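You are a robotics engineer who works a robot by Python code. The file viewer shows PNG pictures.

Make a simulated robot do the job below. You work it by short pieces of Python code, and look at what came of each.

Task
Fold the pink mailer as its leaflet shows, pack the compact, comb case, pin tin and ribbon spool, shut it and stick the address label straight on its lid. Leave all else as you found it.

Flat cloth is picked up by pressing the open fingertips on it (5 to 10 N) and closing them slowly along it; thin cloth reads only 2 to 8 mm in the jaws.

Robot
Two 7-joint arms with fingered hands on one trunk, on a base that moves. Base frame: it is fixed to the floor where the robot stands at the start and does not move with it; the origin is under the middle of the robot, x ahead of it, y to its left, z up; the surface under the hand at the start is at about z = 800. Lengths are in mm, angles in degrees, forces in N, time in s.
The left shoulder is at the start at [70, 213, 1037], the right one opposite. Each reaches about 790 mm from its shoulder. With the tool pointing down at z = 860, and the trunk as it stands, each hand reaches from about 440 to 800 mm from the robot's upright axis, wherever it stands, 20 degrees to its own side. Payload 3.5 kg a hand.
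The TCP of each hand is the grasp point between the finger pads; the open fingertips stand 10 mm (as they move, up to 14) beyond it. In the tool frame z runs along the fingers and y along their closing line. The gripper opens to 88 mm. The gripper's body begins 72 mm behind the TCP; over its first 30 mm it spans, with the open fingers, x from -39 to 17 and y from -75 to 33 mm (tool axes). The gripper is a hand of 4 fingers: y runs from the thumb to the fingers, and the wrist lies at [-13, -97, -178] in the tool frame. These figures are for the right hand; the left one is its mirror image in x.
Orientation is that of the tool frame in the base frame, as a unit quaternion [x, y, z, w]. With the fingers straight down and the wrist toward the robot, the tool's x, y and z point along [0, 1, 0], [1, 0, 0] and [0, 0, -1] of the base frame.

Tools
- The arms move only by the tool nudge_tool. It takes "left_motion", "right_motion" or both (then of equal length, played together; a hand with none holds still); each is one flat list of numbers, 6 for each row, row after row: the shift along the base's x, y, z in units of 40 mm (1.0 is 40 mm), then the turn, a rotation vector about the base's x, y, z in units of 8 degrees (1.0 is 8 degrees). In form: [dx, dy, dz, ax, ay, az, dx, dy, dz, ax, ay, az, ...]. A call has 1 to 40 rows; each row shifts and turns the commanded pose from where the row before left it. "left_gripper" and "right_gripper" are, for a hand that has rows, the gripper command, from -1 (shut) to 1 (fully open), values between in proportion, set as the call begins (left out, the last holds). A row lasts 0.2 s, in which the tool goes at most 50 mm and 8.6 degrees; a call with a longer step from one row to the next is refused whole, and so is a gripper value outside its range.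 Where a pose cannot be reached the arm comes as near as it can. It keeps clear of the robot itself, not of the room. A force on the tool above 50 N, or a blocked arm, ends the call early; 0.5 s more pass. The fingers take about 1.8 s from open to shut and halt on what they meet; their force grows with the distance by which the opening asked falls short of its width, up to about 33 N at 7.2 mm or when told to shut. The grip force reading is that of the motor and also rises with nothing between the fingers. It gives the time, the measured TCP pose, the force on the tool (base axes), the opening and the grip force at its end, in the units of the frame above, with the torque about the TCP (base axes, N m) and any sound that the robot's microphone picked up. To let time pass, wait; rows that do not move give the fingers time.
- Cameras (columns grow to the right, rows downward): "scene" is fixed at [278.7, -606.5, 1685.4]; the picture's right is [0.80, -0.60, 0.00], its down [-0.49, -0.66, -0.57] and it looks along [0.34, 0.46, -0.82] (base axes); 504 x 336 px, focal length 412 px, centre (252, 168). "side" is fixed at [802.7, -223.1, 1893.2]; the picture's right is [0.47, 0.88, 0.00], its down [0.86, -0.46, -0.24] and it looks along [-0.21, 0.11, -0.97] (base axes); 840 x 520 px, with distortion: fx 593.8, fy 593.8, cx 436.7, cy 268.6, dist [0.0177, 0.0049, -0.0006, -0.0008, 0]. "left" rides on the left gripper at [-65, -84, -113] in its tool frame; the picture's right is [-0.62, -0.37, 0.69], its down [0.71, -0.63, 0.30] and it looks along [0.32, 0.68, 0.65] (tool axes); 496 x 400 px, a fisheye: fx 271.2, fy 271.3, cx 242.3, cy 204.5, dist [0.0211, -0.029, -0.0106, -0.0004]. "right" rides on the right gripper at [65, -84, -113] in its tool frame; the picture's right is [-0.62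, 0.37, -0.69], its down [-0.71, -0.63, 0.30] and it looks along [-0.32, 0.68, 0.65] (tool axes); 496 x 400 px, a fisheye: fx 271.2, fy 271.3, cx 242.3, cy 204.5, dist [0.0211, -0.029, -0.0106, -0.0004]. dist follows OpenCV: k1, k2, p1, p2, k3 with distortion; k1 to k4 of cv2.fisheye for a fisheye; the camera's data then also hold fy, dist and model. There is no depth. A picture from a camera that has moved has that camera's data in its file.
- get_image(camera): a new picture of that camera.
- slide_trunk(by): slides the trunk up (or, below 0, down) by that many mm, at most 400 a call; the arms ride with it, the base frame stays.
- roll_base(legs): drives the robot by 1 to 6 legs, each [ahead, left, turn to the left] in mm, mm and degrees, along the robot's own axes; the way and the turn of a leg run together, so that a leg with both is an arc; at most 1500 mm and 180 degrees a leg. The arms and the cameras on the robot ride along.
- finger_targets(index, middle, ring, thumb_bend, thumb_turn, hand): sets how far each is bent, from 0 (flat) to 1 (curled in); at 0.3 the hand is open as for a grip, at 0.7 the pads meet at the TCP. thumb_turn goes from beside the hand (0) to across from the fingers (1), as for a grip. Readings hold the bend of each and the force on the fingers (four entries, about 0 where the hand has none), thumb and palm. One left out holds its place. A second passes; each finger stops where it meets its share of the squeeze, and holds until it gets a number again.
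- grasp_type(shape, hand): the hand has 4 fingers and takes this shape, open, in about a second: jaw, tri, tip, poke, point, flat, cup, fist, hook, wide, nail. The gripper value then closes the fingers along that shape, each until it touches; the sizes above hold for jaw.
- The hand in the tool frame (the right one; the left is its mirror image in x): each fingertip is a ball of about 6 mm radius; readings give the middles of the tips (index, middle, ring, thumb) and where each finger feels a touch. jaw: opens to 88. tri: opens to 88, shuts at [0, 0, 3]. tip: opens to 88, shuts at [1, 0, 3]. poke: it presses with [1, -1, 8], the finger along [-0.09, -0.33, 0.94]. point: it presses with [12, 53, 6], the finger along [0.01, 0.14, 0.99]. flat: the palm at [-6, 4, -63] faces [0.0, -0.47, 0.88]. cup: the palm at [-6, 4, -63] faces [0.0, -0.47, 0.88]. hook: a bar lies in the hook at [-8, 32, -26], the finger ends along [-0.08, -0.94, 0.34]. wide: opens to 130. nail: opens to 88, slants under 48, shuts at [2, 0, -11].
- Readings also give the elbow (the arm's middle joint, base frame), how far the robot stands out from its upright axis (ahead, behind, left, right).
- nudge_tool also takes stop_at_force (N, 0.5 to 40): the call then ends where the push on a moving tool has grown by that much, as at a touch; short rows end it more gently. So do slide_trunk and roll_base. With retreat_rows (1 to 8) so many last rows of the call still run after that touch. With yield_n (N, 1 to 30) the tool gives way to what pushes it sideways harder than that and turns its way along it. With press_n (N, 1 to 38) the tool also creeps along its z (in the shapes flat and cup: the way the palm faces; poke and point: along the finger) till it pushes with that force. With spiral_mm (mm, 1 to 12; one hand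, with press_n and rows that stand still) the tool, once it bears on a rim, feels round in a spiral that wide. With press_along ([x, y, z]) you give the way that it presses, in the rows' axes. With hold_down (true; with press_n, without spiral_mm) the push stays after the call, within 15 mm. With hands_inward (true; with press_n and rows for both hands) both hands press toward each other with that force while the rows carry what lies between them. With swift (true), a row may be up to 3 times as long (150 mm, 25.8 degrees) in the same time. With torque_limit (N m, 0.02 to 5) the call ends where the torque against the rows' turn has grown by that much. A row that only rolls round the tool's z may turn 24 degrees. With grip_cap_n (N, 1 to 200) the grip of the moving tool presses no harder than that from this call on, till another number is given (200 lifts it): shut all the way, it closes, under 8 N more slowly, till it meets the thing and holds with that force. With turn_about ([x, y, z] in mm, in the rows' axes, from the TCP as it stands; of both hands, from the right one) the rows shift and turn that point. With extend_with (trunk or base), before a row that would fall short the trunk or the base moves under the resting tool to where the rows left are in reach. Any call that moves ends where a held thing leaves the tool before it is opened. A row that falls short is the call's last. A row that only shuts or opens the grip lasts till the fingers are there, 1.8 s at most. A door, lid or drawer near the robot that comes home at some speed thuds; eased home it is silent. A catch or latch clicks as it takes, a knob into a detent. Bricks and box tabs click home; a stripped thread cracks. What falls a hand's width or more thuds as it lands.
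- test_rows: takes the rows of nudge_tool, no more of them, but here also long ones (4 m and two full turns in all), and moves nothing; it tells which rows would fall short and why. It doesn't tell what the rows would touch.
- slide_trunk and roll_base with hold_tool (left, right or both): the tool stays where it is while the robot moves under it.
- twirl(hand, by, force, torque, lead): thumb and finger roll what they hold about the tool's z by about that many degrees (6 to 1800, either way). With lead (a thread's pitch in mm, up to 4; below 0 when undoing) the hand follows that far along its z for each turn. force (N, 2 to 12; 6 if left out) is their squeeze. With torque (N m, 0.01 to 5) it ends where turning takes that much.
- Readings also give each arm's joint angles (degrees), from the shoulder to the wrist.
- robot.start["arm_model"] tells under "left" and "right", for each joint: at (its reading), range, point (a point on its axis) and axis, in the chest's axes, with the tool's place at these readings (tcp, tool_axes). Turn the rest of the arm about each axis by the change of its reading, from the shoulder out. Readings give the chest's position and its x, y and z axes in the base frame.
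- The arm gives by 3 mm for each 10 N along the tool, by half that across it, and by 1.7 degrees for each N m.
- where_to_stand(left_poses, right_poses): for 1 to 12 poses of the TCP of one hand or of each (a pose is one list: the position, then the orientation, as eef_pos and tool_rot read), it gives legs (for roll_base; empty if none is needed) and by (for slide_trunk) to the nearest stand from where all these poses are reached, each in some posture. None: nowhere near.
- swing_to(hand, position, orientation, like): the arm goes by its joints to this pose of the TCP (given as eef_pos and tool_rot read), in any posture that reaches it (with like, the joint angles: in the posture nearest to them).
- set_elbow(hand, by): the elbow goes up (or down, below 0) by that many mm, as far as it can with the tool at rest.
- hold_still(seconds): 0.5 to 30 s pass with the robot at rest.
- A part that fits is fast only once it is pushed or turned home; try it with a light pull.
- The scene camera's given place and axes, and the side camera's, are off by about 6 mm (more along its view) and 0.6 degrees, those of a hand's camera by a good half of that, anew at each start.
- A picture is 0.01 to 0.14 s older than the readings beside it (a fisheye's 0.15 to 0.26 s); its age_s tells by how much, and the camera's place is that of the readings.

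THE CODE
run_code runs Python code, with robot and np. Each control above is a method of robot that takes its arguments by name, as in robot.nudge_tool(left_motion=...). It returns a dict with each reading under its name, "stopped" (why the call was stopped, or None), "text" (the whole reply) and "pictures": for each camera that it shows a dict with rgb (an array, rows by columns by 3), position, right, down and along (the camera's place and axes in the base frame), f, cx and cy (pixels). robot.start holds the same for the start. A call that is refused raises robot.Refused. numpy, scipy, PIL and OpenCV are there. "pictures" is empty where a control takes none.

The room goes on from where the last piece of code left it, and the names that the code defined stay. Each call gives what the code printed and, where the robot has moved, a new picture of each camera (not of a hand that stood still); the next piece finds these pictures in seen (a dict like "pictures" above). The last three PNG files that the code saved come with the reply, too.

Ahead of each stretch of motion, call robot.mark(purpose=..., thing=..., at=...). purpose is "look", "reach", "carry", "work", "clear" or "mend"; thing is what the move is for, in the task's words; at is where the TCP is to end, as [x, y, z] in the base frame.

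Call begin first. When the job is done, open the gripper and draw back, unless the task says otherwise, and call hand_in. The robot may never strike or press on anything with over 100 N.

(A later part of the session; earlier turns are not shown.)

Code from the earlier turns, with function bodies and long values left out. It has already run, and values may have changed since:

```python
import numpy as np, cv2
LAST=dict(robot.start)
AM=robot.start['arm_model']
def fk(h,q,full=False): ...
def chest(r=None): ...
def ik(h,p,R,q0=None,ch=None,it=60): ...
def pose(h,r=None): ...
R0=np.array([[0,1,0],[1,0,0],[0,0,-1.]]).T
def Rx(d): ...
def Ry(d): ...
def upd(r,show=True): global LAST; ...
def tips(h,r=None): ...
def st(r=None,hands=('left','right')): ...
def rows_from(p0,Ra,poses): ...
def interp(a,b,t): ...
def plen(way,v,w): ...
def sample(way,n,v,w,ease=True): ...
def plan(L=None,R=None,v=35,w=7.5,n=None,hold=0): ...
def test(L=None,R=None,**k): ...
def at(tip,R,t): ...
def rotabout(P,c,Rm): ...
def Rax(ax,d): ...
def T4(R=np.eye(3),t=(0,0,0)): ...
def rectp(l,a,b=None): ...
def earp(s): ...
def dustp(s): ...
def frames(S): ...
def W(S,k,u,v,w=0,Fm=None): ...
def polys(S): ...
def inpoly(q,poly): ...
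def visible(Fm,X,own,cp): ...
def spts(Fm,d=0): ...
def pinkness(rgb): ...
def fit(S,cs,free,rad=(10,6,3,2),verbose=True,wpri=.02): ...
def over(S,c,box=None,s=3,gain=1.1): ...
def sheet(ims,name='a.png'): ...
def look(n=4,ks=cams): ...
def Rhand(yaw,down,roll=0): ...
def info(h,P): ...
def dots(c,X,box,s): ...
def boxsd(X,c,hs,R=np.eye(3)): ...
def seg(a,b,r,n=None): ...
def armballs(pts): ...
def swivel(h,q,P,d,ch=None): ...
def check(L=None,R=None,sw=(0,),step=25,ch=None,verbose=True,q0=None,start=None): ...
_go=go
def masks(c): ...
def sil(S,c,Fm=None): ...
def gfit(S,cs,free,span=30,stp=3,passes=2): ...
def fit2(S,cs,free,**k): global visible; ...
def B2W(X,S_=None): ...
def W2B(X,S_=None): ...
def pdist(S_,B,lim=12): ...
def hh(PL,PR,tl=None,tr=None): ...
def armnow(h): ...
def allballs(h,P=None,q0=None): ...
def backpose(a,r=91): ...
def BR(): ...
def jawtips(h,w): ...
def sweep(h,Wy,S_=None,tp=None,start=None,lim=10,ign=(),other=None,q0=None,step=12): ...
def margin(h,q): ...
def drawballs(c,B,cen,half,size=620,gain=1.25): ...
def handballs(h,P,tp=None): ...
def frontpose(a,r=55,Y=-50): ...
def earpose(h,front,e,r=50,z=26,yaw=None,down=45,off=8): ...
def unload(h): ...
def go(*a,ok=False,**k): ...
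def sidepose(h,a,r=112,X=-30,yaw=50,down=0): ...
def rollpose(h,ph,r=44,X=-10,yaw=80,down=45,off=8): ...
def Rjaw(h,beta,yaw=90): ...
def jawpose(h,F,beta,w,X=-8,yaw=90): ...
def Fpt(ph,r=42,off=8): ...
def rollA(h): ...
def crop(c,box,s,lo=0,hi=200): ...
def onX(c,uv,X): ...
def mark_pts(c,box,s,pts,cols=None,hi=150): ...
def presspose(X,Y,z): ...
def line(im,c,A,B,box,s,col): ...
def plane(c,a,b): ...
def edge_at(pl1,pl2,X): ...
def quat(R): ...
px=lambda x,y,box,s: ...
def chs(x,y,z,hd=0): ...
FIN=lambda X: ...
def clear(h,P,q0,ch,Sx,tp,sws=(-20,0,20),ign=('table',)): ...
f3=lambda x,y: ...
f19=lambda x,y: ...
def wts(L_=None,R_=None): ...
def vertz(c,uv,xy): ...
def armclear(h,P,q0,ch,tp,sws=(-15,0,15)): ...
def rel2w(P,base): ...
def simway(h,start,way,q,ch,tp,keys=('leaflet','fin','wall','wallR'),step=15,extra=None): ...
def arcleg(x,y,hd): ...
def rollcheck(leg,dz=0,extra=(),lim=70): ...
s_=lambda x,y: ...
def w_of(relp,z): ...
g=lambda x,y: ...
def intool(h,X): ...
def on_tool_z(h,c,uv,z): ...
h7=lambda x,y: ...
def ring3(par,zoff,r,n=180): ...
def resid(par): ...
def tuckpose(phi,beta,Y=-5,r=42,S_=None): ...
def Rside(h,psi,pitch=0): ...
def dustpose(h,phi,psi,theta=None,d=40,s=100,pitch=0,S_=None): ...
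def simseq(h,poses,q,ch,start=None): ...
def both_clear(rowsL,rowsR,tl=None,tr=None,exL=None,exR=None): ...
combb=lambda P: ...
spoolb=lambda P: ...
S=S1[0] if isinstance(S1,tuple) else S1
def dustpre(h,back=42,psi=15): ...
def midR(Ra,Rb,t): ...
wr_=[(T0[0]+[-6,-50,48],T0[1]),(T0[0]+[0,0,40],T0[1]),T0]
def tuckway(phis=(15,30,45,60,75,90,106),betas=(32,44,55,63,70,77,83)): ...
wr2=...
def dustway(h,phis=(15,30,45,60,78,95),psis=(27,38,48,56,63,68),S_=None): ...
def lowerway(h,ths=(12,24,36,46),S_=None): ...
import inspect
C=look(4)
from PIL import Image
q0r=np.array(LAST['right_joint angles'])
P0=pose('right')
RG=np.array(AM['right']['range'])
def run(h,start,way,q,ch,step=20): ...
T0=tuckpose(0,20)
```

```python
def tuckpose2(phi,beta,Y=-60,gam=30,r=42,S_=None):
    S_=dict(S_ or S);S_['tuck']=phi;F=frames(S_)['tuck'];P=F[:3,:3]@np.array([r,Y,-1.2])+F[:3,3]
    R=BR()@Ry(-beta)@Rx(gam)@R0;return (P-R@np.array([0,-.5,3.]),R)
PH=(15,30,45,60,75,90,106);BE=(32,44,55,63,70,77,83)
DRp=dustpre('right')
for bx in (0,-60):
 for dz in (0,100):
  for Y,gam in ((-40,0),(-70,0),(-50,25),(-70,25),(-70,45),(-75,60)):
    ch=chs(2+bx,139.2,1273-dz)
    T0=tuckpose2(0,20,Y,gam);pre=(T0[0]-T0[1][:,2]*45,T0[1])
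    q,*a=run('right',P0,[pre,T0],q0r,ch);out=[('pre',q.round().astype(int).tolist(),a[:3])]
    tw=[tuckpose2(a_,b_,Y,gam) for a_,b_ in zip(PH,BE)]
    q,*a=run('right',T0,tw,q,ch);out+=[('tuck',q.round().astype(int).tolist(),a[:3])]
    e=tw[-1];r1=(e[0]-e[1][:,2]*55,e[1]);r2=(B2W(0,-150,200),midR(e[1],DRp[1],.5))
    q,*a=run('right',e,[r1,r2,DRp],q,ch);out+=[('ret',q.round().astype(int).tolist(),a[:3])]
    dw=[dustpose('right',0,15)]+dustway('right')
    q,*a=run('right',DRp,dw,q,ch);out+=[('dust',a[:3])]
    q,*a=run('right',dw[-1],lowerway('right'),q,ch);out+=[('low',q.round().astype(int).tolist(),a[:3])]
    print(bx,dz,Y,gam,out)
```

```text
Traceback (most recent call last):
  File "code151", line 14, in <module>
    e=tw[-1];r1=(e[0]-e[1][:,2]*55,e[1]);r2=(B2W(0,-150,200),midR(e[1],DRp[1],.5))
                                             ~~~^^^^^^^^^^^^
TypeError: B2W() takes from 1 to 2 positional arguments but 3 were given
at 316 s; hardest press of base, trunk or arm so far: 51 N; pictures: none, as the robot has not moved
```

```python
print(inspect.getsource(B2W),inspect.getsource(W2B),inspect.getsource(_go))
for bx in (0,-60):
 for dz in (0,100):
  for Y,gam in ((-40,0),(-70,0),(-50,25),(-70,25),(-70,45),(-75,60)):
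    ch=chs(2+bx,139.2,1273-dz)
    T0=tuckpose2(0,20,Y,gam);pre=(T0[0]-T0[1][:,2]*45,T0[1])
    q,*a=run('right',P0,[pre,T0],q0r,ch);out=[('pre',q.round().astype(int).tolist(),a[:3])]
    tw=[tuckpose2(a_,b_,Y,gam) for a_,b_ in zip(PH,BE)]
    q,*a=run('right',T0,tw,q,ch);out+=[('tuck',q.round().astype(int).tolist(),a[:3])]
    e=tw[-1];r1=(e[0]-e[1][:,2]*55,e[1]);r2=(B2W([0,-170,200]),midR(e[1],DRp[1],.5))
    q,*a=run('right',e,[r1,r2,DRp],q,ch);out+=[('ret',q.round().astype(int).tolist(),a[:3])]
    dw=[dustpose('right',0,15)]+dustway('right')
    q,*a=run('right',DRp,dw,q,ch);out+=[('dust',a[:3])]
    q,*a=run('right',dw[-1],lowerway('right'),q,ch);out+=[('low',q.round().astype(int).tolist(),a[:3])]
    print(bx,dz,Y,gam,out)
```

```text
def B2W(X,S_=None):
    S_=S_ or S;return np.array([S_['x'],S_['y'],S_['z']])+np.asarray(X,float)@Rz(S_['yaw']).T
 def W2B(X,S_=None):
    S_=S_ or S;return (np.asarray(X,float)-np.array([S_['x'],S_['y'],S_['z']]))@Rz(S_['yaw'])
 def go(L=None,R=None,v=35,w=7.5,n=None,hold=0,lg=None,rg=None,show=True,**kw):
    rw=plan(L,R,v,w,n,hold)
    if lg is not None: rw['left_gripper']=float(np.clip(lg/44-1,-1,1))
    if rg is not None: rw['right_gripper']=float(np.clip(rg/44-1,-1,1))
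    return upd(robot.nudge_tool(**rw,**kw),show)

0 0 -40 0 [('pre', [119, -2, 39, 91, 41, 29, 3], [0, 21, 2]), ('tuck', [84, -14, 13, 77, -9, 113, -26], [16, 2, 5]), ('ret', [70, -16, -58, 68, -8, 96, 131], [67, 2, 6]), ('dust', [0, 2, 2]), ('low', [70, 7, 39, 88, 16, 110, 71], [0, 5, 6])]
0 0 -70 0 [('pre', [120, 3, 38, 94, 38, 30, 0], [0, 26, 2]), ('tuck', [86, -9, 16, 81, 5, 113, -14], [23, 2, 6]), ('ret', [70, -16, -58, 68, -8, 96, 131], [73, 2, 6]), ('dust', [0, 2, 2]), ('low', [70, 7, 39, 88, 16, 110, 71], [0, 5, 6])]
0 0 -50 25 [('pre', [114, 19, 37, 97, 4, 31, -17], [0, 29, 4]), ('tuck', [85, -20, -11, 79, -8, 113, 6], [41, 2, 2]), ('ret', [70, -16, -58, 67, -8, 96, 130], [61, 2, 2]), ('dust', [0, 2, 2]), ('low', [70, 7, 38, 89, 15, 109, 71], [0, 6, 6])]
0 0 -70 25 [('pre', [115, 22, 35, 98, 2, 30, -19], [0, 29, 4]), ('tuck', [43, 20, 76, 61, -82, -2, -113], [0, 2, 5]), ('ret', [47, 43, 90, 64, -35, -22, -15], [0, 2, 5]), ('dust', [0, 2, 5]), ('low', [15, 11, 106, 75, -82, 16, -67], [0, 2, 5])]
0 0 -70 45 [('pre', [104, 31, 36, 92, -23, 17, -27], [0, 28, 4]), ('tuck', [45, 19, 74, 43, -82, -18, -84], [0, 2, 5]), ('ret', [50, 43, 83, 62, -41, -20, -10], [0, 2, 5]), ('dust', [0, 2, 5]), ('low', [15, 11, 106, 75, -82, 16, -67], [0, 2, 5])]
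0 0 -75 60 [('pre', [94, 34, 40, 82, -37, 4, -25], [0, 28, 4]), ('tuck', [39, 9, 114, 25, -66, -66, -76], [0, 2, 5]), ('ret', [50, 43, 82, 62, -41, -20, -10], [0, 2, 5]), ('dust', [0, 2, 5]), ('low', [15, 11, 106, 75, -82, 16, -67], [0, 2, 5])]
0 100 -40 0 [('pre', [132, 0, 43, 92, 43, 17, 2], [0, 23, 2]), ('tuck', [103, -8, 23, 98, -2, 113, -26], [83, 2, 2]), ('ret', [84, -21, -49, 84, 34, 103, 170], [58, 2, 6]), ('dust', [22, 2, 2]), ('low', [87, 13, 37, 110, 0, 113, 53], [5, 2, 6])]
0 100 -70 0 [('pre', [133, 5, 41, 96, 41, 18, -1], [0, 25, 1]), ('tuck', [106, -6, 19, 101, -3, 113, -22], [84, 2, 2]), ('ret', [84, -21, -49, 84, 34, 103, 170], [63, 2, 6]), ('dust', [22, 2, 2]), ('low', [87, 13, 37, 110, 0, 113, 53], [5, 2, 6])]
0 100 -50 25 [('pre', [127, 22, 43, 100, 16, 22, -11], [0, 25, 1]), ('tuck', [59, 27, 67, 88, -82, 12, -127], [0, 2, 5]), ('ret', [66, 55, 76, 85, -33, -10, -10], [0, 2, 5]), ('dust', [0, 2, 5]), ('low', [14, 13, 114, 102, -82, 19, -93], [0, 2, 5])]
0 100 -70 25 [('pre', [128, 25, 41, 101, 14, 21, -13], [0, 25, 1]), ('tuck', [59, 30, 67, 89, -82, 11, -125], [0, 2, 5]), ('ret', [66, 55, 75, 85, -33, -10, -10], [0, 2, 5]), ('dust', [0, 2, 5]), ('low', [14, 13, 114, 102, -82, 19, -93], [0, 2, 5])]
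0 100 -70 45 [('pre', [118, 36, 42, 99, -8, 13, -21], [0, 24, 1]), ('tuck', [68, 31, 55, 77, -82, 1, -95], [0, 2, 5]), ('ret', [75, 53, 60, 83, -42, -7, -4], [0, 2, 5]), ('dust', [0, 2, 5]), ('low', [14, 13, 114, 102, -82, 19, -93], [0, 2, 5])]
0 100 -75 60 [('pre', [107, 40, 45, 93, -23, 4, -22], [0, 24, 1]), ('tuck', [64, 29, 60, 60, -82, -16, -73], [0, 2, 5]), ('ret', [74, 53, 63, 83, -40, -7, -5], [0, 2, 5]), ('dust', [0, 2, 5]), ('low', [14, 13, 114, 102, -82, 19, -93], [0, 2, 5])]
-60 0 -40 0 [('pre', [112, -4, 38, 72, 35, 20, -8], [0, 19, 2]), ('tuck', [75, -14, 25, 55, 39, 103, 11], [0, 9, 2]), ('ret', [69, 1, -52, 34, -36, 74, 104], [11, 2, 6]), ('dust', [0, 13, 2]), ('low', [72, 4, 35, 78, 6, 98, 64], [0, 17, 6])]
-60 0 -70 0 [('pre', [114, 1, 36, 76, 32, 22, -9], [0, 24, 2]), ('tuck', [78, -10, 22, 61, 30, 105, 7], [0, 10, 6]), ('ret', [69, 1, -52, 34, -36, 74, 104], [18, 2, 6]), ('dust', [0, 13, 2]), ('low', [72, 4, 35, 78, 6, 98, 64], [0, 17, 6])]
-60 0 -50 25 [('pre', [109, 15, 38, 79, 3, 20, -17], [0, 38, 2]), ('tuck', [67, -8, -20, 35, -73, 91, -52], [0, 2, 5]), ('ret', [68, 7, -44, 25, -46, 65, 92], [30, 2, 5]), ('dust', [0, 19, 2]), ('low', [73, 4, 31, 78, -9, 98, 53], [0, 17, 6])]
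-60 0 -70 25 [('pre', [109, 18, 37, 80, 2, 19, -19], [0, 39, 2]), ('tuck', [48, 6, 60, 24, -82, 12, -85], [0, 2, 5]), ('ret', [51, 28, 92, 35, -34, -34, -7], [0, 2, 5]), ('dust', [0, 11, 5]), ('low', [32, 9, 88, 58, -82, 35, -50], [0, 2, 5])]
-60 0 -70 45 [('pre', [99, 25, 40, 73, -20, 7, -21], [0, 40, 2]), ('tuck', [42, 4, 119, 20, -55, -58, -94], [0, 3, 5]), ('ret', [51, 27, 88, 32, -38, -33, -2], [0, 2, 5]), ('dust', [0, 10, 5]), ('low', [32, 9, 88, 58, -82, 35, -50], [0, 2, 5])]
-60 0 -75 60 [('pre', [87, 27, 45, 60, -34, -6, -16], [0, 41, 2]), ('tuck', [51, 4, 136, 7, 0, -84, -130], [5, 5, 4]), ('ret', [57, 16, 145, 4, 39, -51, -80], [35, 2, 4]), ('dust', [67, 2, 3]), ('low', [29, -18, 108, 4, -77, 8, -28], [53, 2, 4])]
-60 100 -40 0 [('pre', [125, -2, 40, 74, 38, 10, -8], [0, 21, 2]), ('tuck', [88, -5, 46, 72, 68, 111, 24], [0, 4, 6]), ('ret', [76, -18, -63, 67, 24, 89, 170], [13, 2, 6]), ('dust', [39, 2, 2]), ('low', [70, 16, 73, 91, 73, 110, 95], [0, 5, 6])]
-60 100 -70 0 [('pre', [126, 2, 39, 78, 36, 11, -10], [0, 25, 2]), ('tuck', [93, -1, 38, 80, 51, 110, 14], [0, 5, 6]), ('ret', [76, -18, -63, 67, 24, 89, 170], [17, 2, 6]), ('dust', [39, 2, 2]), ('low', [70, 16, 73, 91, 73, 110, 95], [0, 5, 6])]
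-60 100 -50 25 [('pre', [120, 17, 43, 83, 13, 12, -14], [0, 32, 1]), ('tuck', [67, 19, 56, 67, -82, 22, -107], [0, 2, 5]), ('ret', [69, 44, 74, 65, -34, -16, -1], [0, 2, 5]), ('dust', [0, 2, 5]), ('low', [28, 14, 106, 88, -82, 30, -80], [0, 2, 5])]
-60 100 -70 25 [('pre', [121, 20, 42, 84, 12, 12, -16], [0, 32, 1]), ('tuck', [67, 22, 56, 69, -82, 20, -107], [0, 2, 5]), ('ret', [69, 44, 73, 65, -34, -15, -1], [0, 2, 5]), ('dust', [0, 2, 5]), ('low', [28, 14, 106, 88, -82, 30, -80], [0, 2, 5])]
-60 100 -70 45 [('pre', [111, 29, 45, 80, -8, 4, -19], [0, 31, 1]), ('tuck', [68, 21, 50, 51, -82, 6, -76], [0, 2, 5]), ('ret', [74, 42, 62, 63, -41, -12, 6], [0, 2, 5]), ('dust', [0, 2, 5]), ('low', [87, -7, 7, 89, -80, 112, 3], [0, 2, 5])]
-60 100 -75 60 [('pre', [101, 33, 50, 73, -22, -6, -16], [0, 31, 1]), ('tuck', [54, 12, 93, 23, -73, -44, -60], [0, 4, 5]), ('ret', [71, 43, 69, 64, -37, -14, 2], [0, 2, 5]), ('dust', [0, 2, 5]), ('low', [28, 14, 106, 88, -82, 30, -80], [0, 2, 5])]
at 316 s; hardest press of base, trunk or arm so far: 51 N; pictures: none, as the robot has not moved
```

```python
PL=pose('left');ql=np.array(LAST['left_joint angles']);ptsL=ik('left',*PL,q0=ql)[3]
LB=np.r_[handballs('left',PL),armballs(ptsL)]
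def trace(h,start,way,q,other,tp,S_list=None,step=15):
    Wy=[start]+way;n=int(plen(Wy,step,5).sum())+2;best=(999,);dq=0;worst=0
    for i,P in enumerate(sample(Wy,n,step,5,False)):
        qo=q;q,e,ea,pts=ik(h,*P,q0=q);dq=max(dq,np.abs(q-qo).max());worst=max(worst,e+3*ea)
        B=np.r_[handballs(h,P,tp),armballs(pts)]
        dd=(np.linalg.norm(B[:,None,:3]-other[None,:,:3],axis=-1)-B[:,None,3]-other[None,:,3])
        if dd.min()<best[0]: best=(round(dd.min()),int(dd.min(1).argmin()),int(dd.min(0).argmin()),round((i+1)/n,2))
    return q,best,round(dq),round(worst)
for Y,gam in ((-70,30),(-75,35),(-70,45),(-78,45),(-78,52),(-78,60)):
    T0=tuckpose2(0,20,Y,gam);pre=(T0[0]-T0[1][:,2]*45,T0[1])
    q,*a=trace('right',P0,[pre,T0],q0r,LB,jawtips('right',40));out=[a]
    tw=[tuckpose2(a_,b_,Y,gam) for a_,b_ in zip(PH,BE)]
    q,*a=trace('right',T0,tw,q,LB,jawtips('right',3));out+=[q.round().astype(int).tolist(),a]
    e=tw[-1];r1=(e[0]-e[1][:,2]*55,e[1]);r2=(B2W([0,-190,200]),midR(e[1],DRp[1],.5))
    q,*a=trace('right',e,[r1,r2,DRp],q,LB,jawtips('right',40));out+=[a]
    print(Y,gam,out)
    print('   ',[pdist({**S,'tuck':a_},handballs('right',P,jawtips('right',3)),4) for a_,P in list(zip(PH,tw))[2::2]])
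```

```text
-70 30 [[(67, 19, 85, 1.0), 6, 0], [45, 21, 73, 59, -82, -4, -106], [(3, 19, 20, 1.0), 12, 0], [(16, 19, 20, 0.04), 6, 0]]
    [{'tuck': (-1, 29, [46, -65, -7])}, {'tuck': (0, 29, [44, -65, -8])}, {'tuck': (-2, 54, [63, -79, 5])}]
-75 35 [[(73, 19, 83, 0.08), 7, 0], [46, 22, 72, 55, -82, -7, -99], [(9, 19, 20, 1.0), 10, 0], [(23, 19, 20, 0.04), 6, 0]]
    [{'tuck': (-1, 29, [46, -71, -7])}, {'tuck': (0, 29, [44, -71, -8])}, {'tuck': (-3, 47, [29, -96, -5])}]
-70 45 [[(74, 19, 83, 0.07), 7, 0], [45, 19, 74, 43, -82, -18, -84], [(20, 19, 20, 1.0), 12, 0], [(33, 19, 20, 0.04), 6, 0]]
    [{'tuck': (-1, 29, [47, -66, -7])}, {'tuck': (0, 29, [45, -66, -8])}, {'tuck': (-4, 47, [26, -89, -4])}]
-78 45 [[(74, 19, 83, 0.07), 7, 0], [45, 20, 75, 43, -82, -19, -84], [(26, 19, 20, 1.0), 12, 0], [(40, 19, 20, 0.04), 6, 0]]
    [{'tuck': (-1, 29, [47, -74, -7])}, {'tuck': (0, 29, [45, -74, -8])}, {'tuck': (-4, 47, [26, -97, -4])}]
-78 52 [[(75, 19, 83, 0.07), 7, 0], [41, 13, 88, 28, -82, -36, -71], [(38, 19, 20, 1.0), 21, 0], [(52, 19, 20, 0.05), 9, 0]]
    [{'tuck': (-1, 29, [47, -75, -7])}, {'tuck': (0, 29, [46, -75, -8])}, {'tuck': (-5, 47, [24, -95, -3])}]
-78 60 [[(75, 19, 83, 0.06), 7, 0], [39, 10, 115, 26, -66, -66, -75], [(53, 19, 20, 1.0), 25, 0], [(66, 19, 20, 0.05), 10, 0]]
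    [{'tuck': (-1, 29, [48, -75, -7])}, {'tuck': (0, 29, [46, -75, -8])}, {'tuck': (-5, 47, [22, -92, -3])}]
at 316 s; hardest press of base, trunk or arm so far: 51 N; pictures: none, as the robot has not moved
```

```python
r=fit2(S,[C['side'],C['scene']],['x','y','yaw','B','lid','F'])
S1=r[0] if isinstance(r,tuple) else r
print({k:round(S1[k],1) for k in ['x','y','yaw','B','lid','F']},W(S1,'tuck',42,-74).round(1),W(S,'tuck',42,-74).round(1))
TY,TG=-74,42
T0=tuckpose2(0,20,TY,TG);pre=(T0[0]-T0[1][:,2]*42,T0[1])
sweep('right',[pre,T0],tp=jawtips('right',41),other=LB,lim=12)
test(R=[pre,T0],v=22)
tw=[tuckpose2(a_,b_,TY,TG) for a_,b_ in zip(PH,BE)]
test(R=[pre,T0]+tw,v=15,w=5)
```

```text
{'x': 536.5, 'y': 149.0, 'yaw': -0.1, 'B': 84.9, 'lid': 0.7, 'F': 90.4} n [436, 468] med 0.45
{'x': 536.5, 'y': 149.0, 'yaw': -0.1, 'B': 84.9, 'lid': 0.7, 'F': 90.4} [ 629.5   74.8 1055.7] [ 628.    74.7 1055.8]
right q [106, 31, 36, 93, -20, 19, -27] {'tuck': (11, 29, [70, -85, -17], '@0.85')}
9 rows: every row is in reach
right fingertips at the last pose, as now bent (base frame): [[653.0, 80.0, 1068.0], [657.0, 69.0, 1059.0], [659.0, 56.0, 1053.0], [603.0, 76.0, 1047.0]]
25 rows: every row is in reach
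right fingertips at the last pose, as now bent (base frame): [[584.0, 80.0, 1033.0], [594.0, 69.0, 1033.0], [600.0, 57.0, 1033.0], [579.0, 76.0, 980.0]]
at 316 s; hardest press of base, trunk or arm so far: 51 N; pictures: scene, side
```

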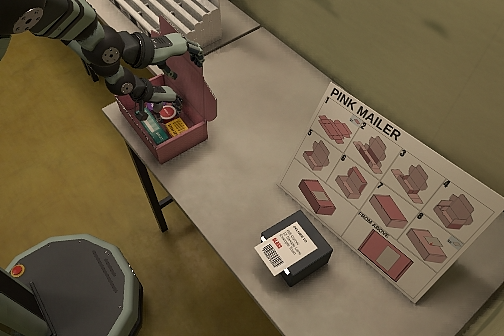

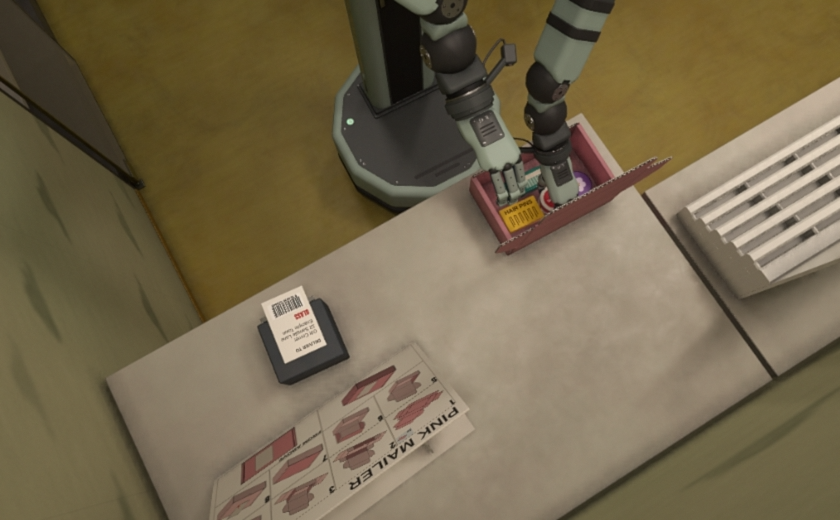

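```python
S=dict(S1)
T0=tuckpose2(0,20,TY,TG);pre=(T0[0]-T0[1][:,2]*42,T0[1])
robot.mark(purpose='reach',thing='tuck flap of the mailer',at=T0[0].round().tolist())
go(R=[pre,T0],v=22,rg=38)
go(R=[T0],n=2,rg=0,grip_cap_n=26)
print(LAST['right_finger forces'],LAST['right_fingertips'],LAST['right_touch'])
C=look(3)
Image.fromarray(over(S,C['side'],s=900)).save('a.png')
Image.fromarray(over(S,C['scene'],s=900)).save('b.png')
Image.fromarray(over(S,C['right'],s=2)).save('c.png')
```

```text
t 317.9 stopped: None
    right joints allow a turn about the tool's z of: [120.0, -100.0] | hardest press of base, trunk or arm so far: 51 N | stops so far: 1
   left [563.5 149.4 823.9] F [-0.2  0.5  0.9] w 36.8 ff [4.7, 4.6, 3.1, 0.1, 11.1, 0.1] q [88, -9, 34, 69, 34, 22, -4]
   right [ 631.    73.6 1057.9] F [ 0.6  0.8 -0.3] w 36.4 ff [0.0, 0.1, 0.1, 0.0, 0.0, 0.0] q [107, 31, 35, 94, -20, 19, -26]
t 318.7 stopped: None
    right joints allow a turn about the tool's z of: [120.0, -100.0] | hardest press of base, trunk or arm so far: 51 N | stops so far: 1
   left [563.5 149.3 823.9] F [-0.3 -0.4 -0.2] w 36.8 ff [4.8, 4.5, 3.2, 0.0, 11.0, 0.0] q [88, -9, 34, 69, 34, 22, -4]
   right [ 629.6   72.8 1059.1] F [ 0.8 -0.2  0.5] w 16.9 ff [0.0, 0.0, 0.1, 0.0, 0.0, 0.1] q [108, 31, 35, 94, -19, 20, -26]
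[0.0, 0.0, 0.1, 0.0, 0.0, 0.1] [[5.3, 15.4, 4.0], [-8.6, 15.7, 2.2], [-22.6, 17.3, 0.1], [-0.7, -15.3, 2.9]] [[5.1, 18.6, 3.7], [-9.6, 19.8, 3.9], [-23.3, 17.7, 0.5], [0.0, -20.7, 3.6]]
at 319 s; hardest press of base, trunk or arm so far: 51 N; pictures: scene, right, side, a.png, b.png, c.png
```

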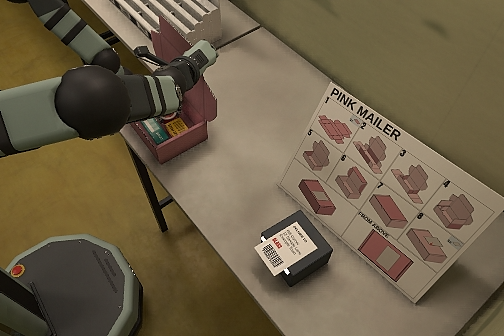

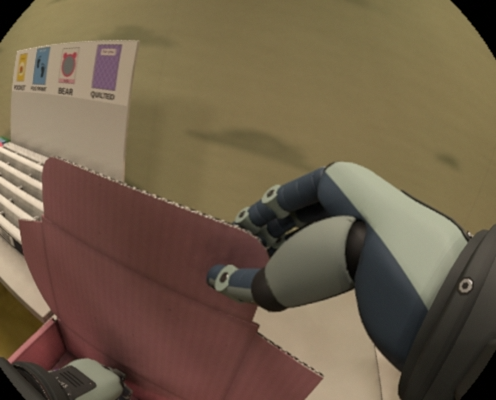

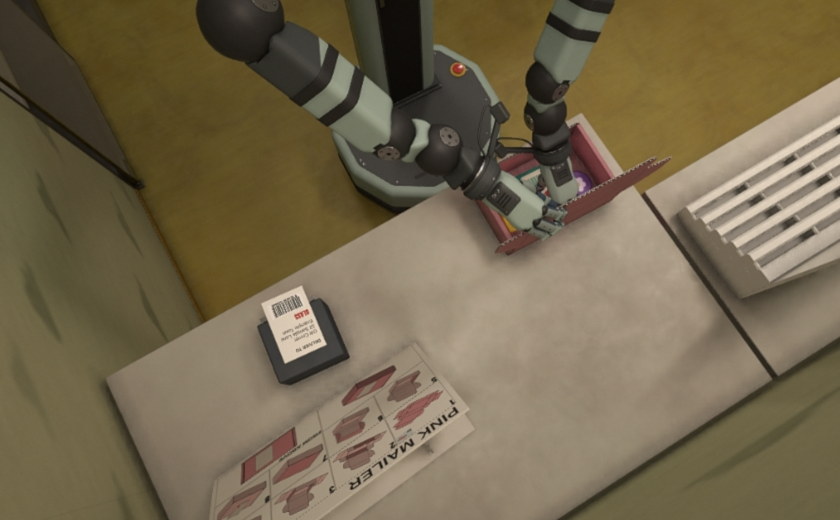

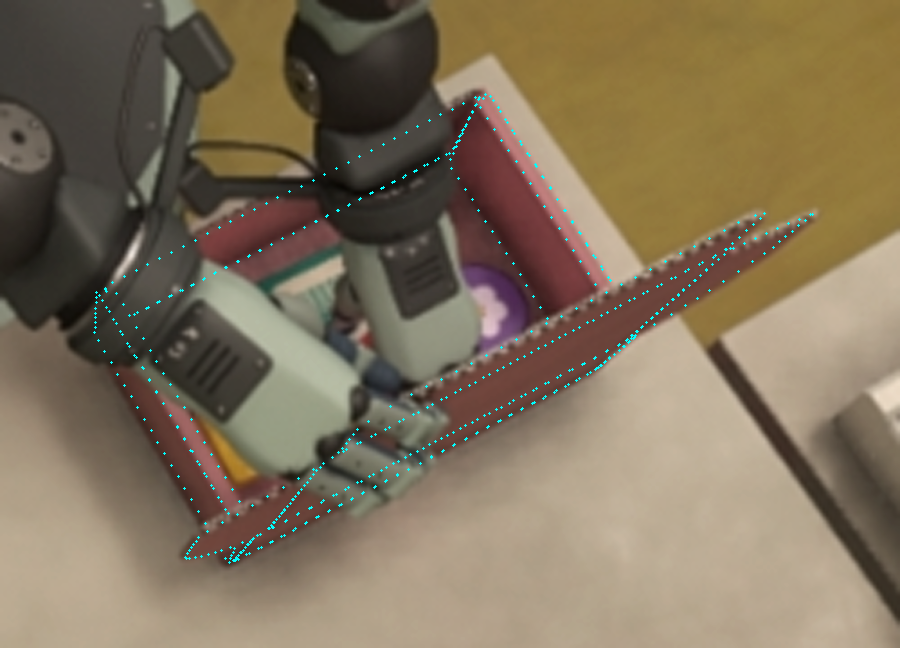

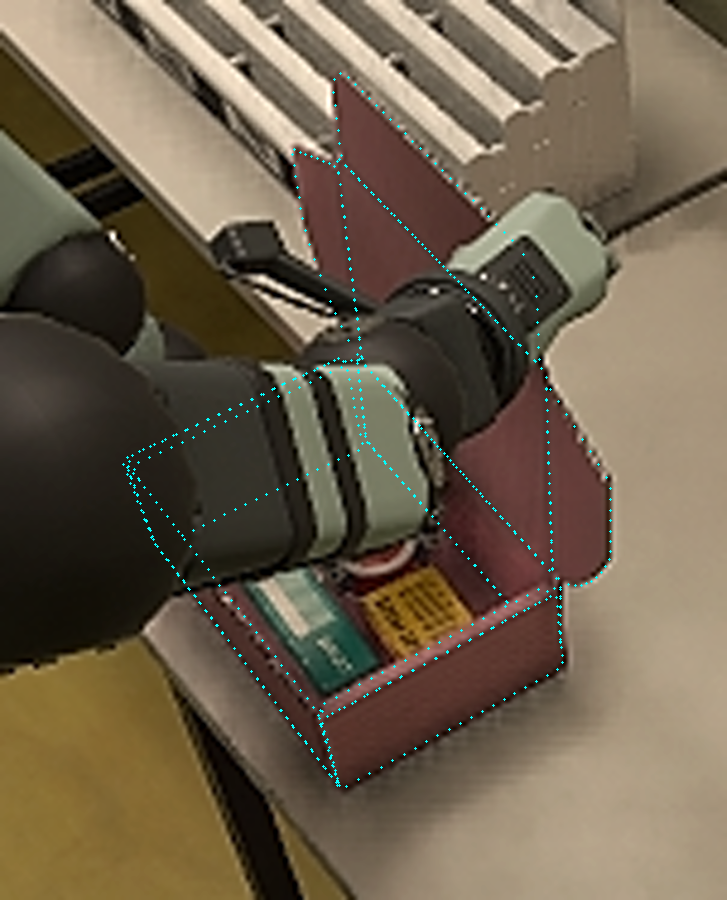

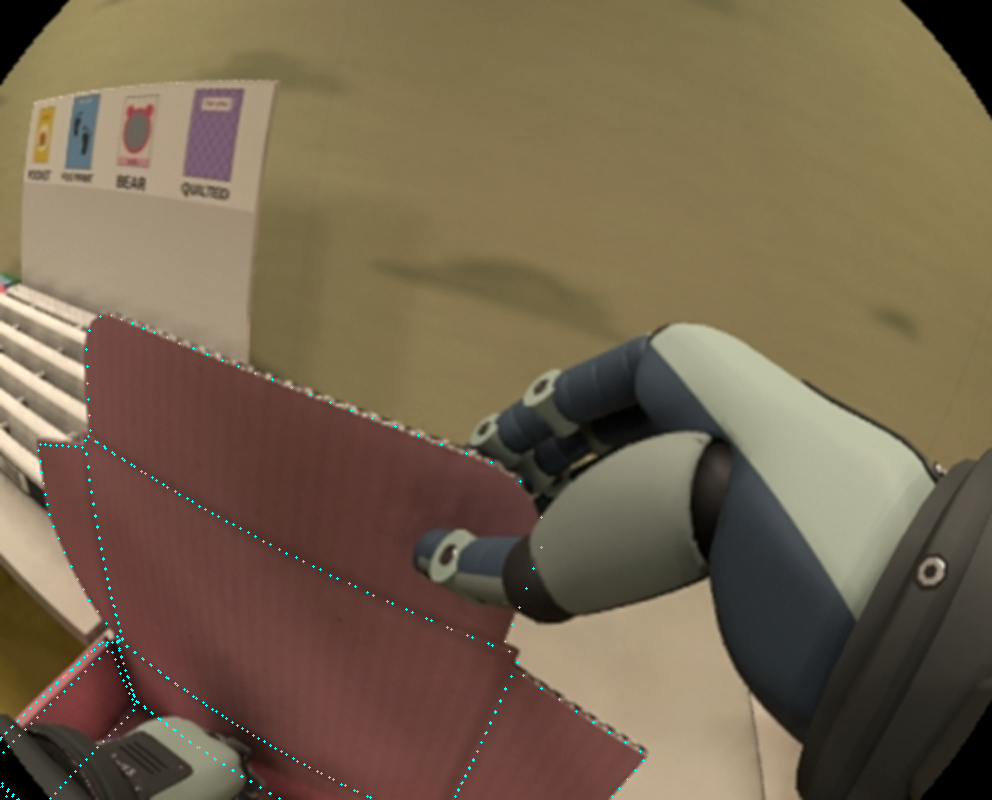

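```python
upd(robot.nudge_tool(right_motion=[0.]*6,right_gripper=-1,grip_cap_n=26))
print(LAST['right_finger forces'],LAST['right_fingertips'],LAST['right_touch'],LAST['right_moment'])
assert LAST['right_finger forces'][4]>8
tw=[tuckpose2(a_,b_,TY,TG) for a_,b_ in zip(PH,BE)]
robot.mark(purpose='work',thing='tuck flap of the mailer',at=tw[-1][0].round().tolist())
go(R=tw[:3],v=8,w=5)
print(LAST['right_finger forces'],LAST['right_fingertips'],LAST['right_touch'],LAST['right_moment'])
C=look(3)
S2={**S,'tuck':45}
Image.fromarray(over(S2,C['side'],s=900)).save('a.png')
Image.fromarray(over(S2,C['scene'],s=900)).save('b.png')
Image.fromarray(over(S2,C['right'],s=2)).save('c.png')
```

```text
t 320.3 stopped: None
    right joints allow a turn about the tool's z of: [120.0, -100.0] | hardest press of base, trunk or arm so far: 51 N | stops so far: 1
   left [562.1 150.3 824. ] F [-0.1 -0.9  1.7] w 36.8 ff [4.9, 4.1, 3.3, 0.0, 11.0, 0.1] q [88, -9, 34, 69, 34, 22, -4]
   right [ 628.5   72.2 1057.3] F [-0.8  0.4 -1.3] w 0.0 ff [16.8, 5.2, 3.3, 0.0, 26.0, 0.0] q [108, 31, 35, 94, -19, 20, -26]
[16.8, 5.2, 3.3, 0.0, 26.0, 0.0] [[5.3, 5.1, 3.6], [-8.3, 1.8, 2.3], [-22.6, -0.5, 0.4], [1.3, -5.1, 3.7]] [[5.8, 2.1, 3.2], [-8.2, 0.6, 1.5], [-20.8, -2.7, -1.2], [0.3, -2.4, 2.6]] [0.02, 0.08, 0.06]
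t 322.4 stopped: None
    right joints allow a turn about the tool's z of: [60.0, -180.0] | hardest press of base, trunk or arm so far: 51 N | stops so far: 1
   left [561.6 150.4 823.8] F [0.5 0.2 0.2] w 36.6 ff [4.9, 4.0, 3.3, 0.0, 11.0, 0.0] q [88, -9, 34, 69, 34, 22, -4]
   right [ 599.6   72.1 1050.3] F [-1.5 -0.9  2.5] w 0.0 ff [21.8, 5.2, 1.4, 0.1, 28.7, 0.1] q [86, 28, 30, 88, -73, 28, -74]
[21.8, 5.2, 1.4, 0.1, 28.7, 0.1] [[6.2, 5.4, 4.2], [-8.3, 1.8, 2.3], [-23.6, -1.1, -0.3], [2.6, -4.7, 3.2]] [[6.7, 9.1, -13.1], [-7.4, -0.8, 2.2], [-22.3, -5.8, -2.7], [1.8, -2.4, 3.4]] [-0.08, 0.3, 0.09]
at 322 s; hardest press of base, trunk or arm so far: 51 N; pictures: scene, right, side, a.png, b.png, c.png
```

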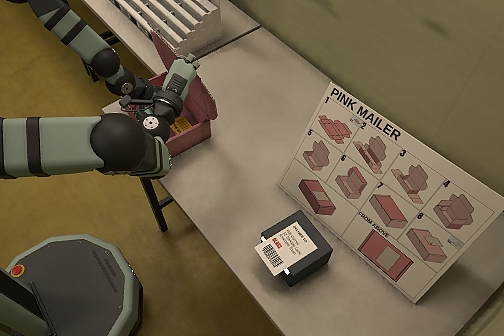

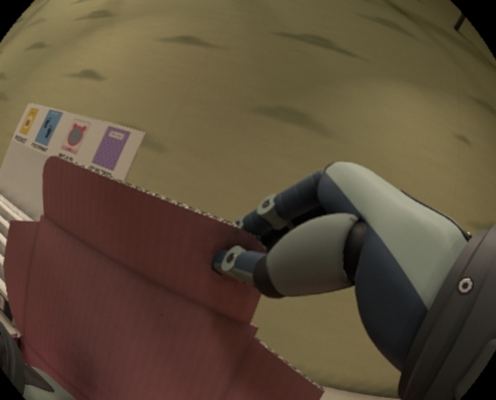

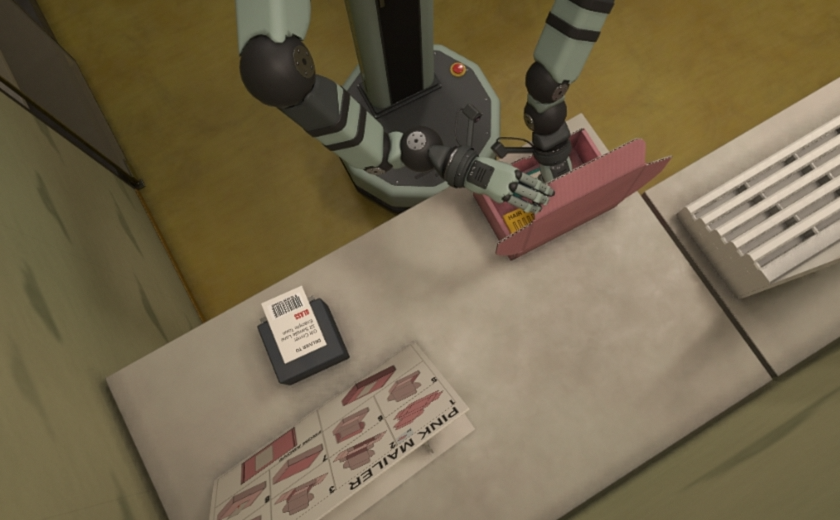

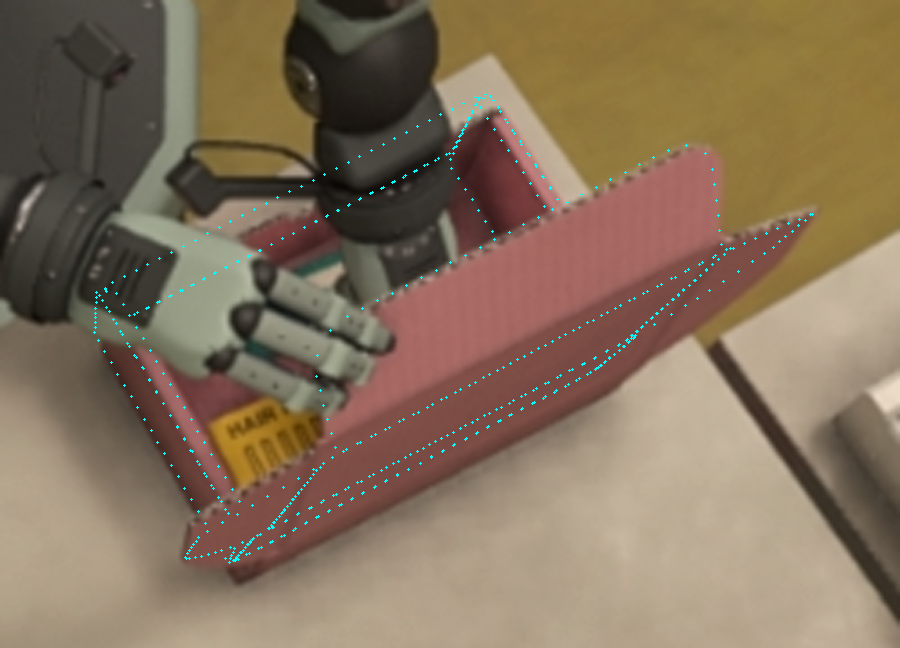

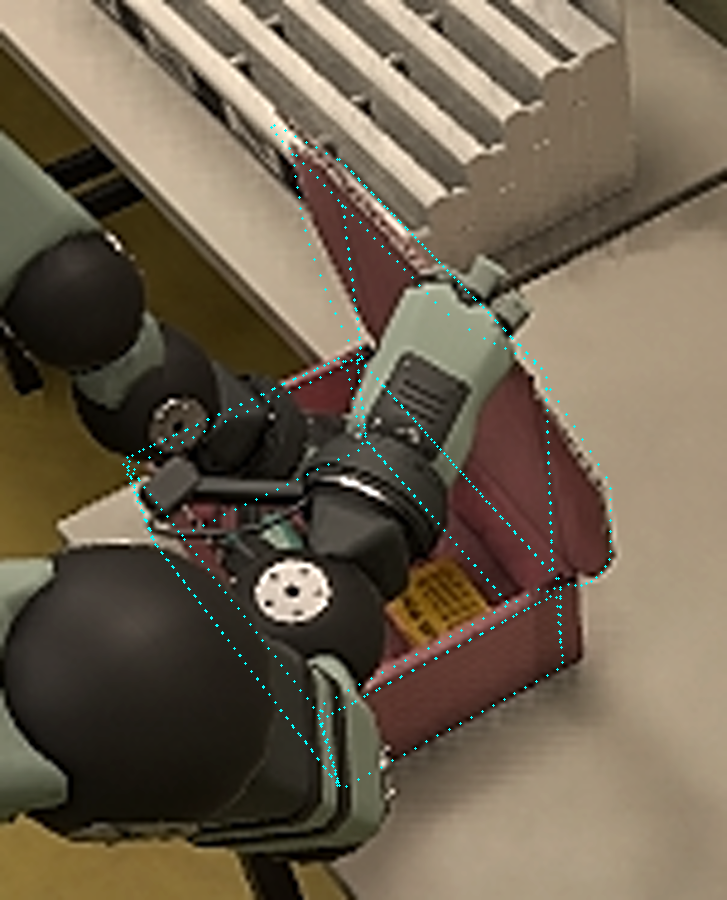

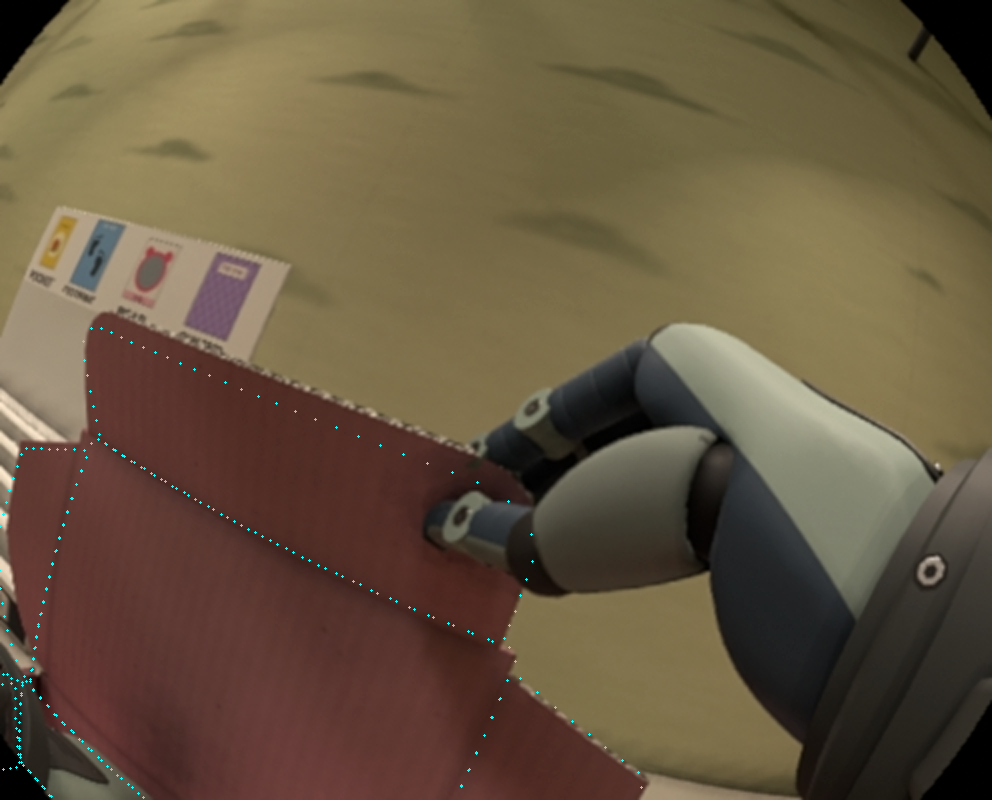

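```python
def F2(S0,cs,free,**k):
    r=fit2(S0,cs,free,**k);return dict(r[0] if isinstance(r,tuple) else r)
S2={**S,'tuck':38,'x':S['x']+13,'lid':6}
for _ in range(2): S2=F2(S2,[C['side'],C['scene'],C['right']],['x','y','yaw','B','lid','tuck'])
Image.fromarray(over(S2,C['side'],s=900)).save('a.png')
Image.fromarray(over(S2,C['scene'],s=900)).save('b.png')
Image.fromarray(over(S2,C['left'],s=2,gain=1.5)).save('c.png')
Fm=frames(S2);p,R=pose('right');print((np.linalg.inv(Fm['tuck'])@np.r_[p+R@[0,-.5,3],1]).round(1))
```

```text
{'x': 550.1, 'y': 150.3, 'yaw': -0.8, 'B': 85.3, 'lid': 8.4, 'tuck': 26.7} n [423, 348, 121] med 0.36
{'x': 550.0, 'y': 150.3, 'yaw': -0.9, 'B': 85.2, 'lid': 8.6, 'tuck': 26.5} n [365, 317, 79] med 0.48
[ 38.4 -75.4  -3.    1. ]
at 322 s; hardest press of base, trunk or arm so far: 51 N; pictures: a.png, b.png, c.png
```

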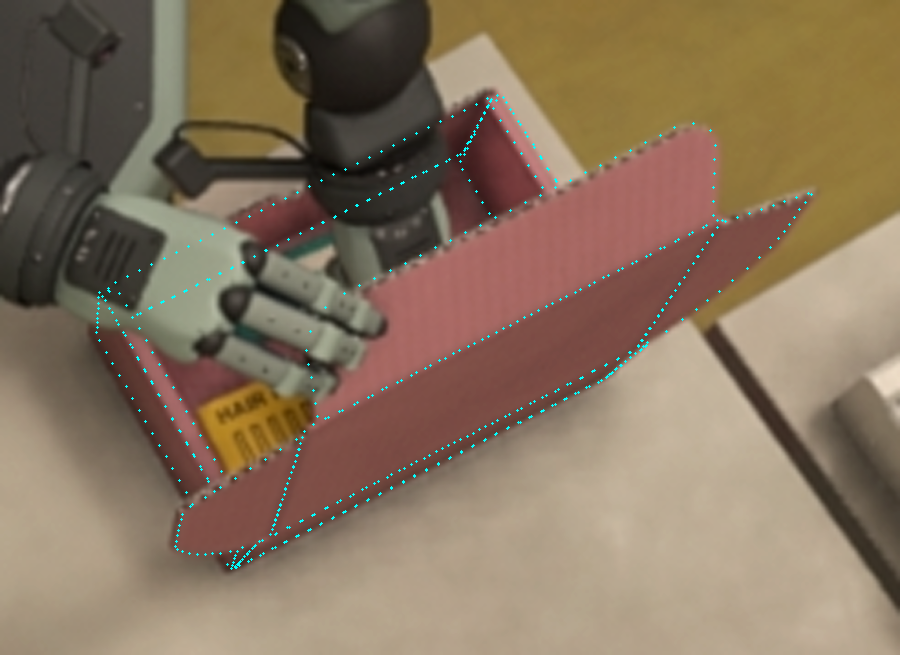

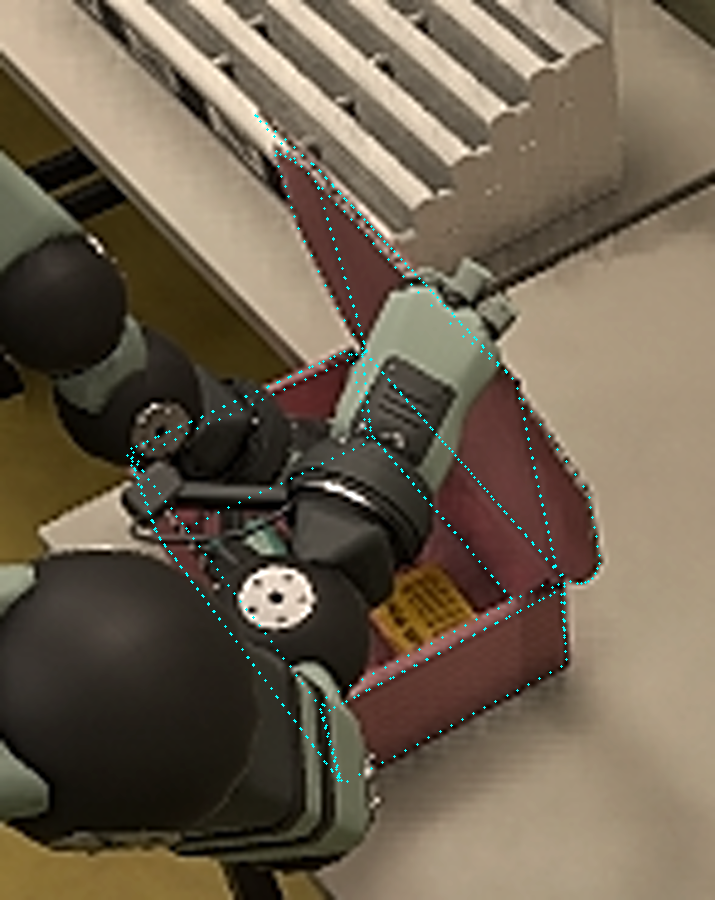

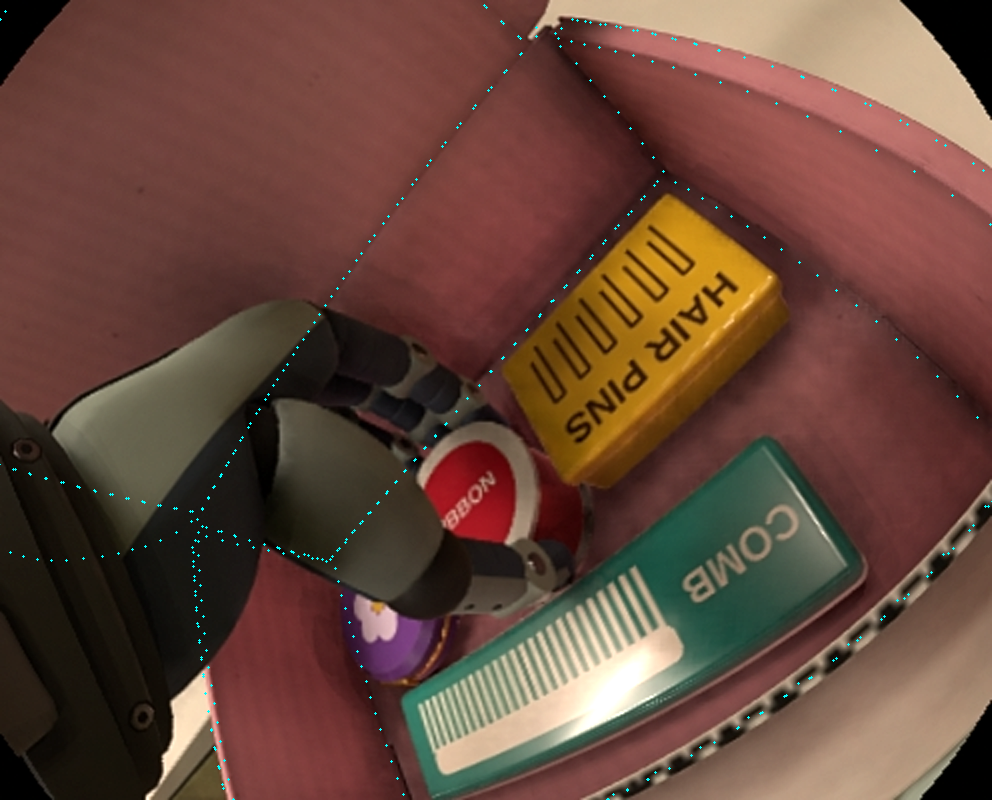

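```python
S=dict(S2)
tw=[tuckpose2(a_,b_,-75.4,TG,39,{**S,'lid':l_}) for a_,b_,l_ in zip((42,56,72,88,104),(58,63,70,77,84),(7,5,3.5,2.5,2))]
PL=pose('left');ptsL=ik('left',*PL)[3];LB=np.r_[handballs('left',PL),armballs(ptsL)]
print(trace('right',pose('right'),tw,np.array(LAST['right_joint angles']),LB,jawtips('right',1)))
print([p.round() for p,_ in tw],pose('right')[0])
test(R=tw,v=8,w=5)
robot.mark(purpose='work',thing='tuck flap of the mailer',at=tw[-1][0].round().tolist())
upd(robot.nudge_tool(left_motion=[0.]*18,press_n=8,hold_down=True))
print(LAST['left_fingertips'])
```

```text
(array([ 45.1,  17.2,  74.7,  41.3, -81.9, -15.1, -86.2]), (10, 19, 20, 1.0), 12, 0)
[array([ 594.,   72., 1045.]), array([ 593.,   72., 1038.]), array([ 592.,   72., 1029.]), array([ 592.,   72., 1019.]), array([ 594.,   72., 1008.])] [ 599.6   72.1 1050.3]
8 rows: every row is in reach
right fingertips at the last pose, as now bent (base frame): [[593.0, 80.0, 1014.0], [601.0, 68.0, 1010.0], [608.0, 55.0, 1005.0], [594.0, 77.0, 1002.0]]
t 323.1 stopped: None
    left joints allow a turn about the tool's z of: [90.0, -20.0] | hardest press of base, trunk or arm so far: 51 N | stops so far: 1
   left [561.8 150.6 822.3] F [-0.8  0.6  6.3] w 36.6 ff [4.7, 3.9, 3.6, 0.0, 11.7, 0.0] q [88, -9, 34, 68, 33, 22, -4]
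   right [ 599.2   72.2 1050.2] F [-1.2  0.3  2.9] w 0.0 ff [21.2, 5.9, 1.7, 0.0, 28.7, 0.0] q [86, 28, 30, 88, -73, 28, -74]
[[-5.0, 21.1, 3.1], [9.4, 26.1, 3.2], [23.1, 22.0, 0.0], [-1.3, -26.6, 0.8]]
at 323 s; hardest press of base, trunk or arm so far: 51 N; pictures: scene, side
```

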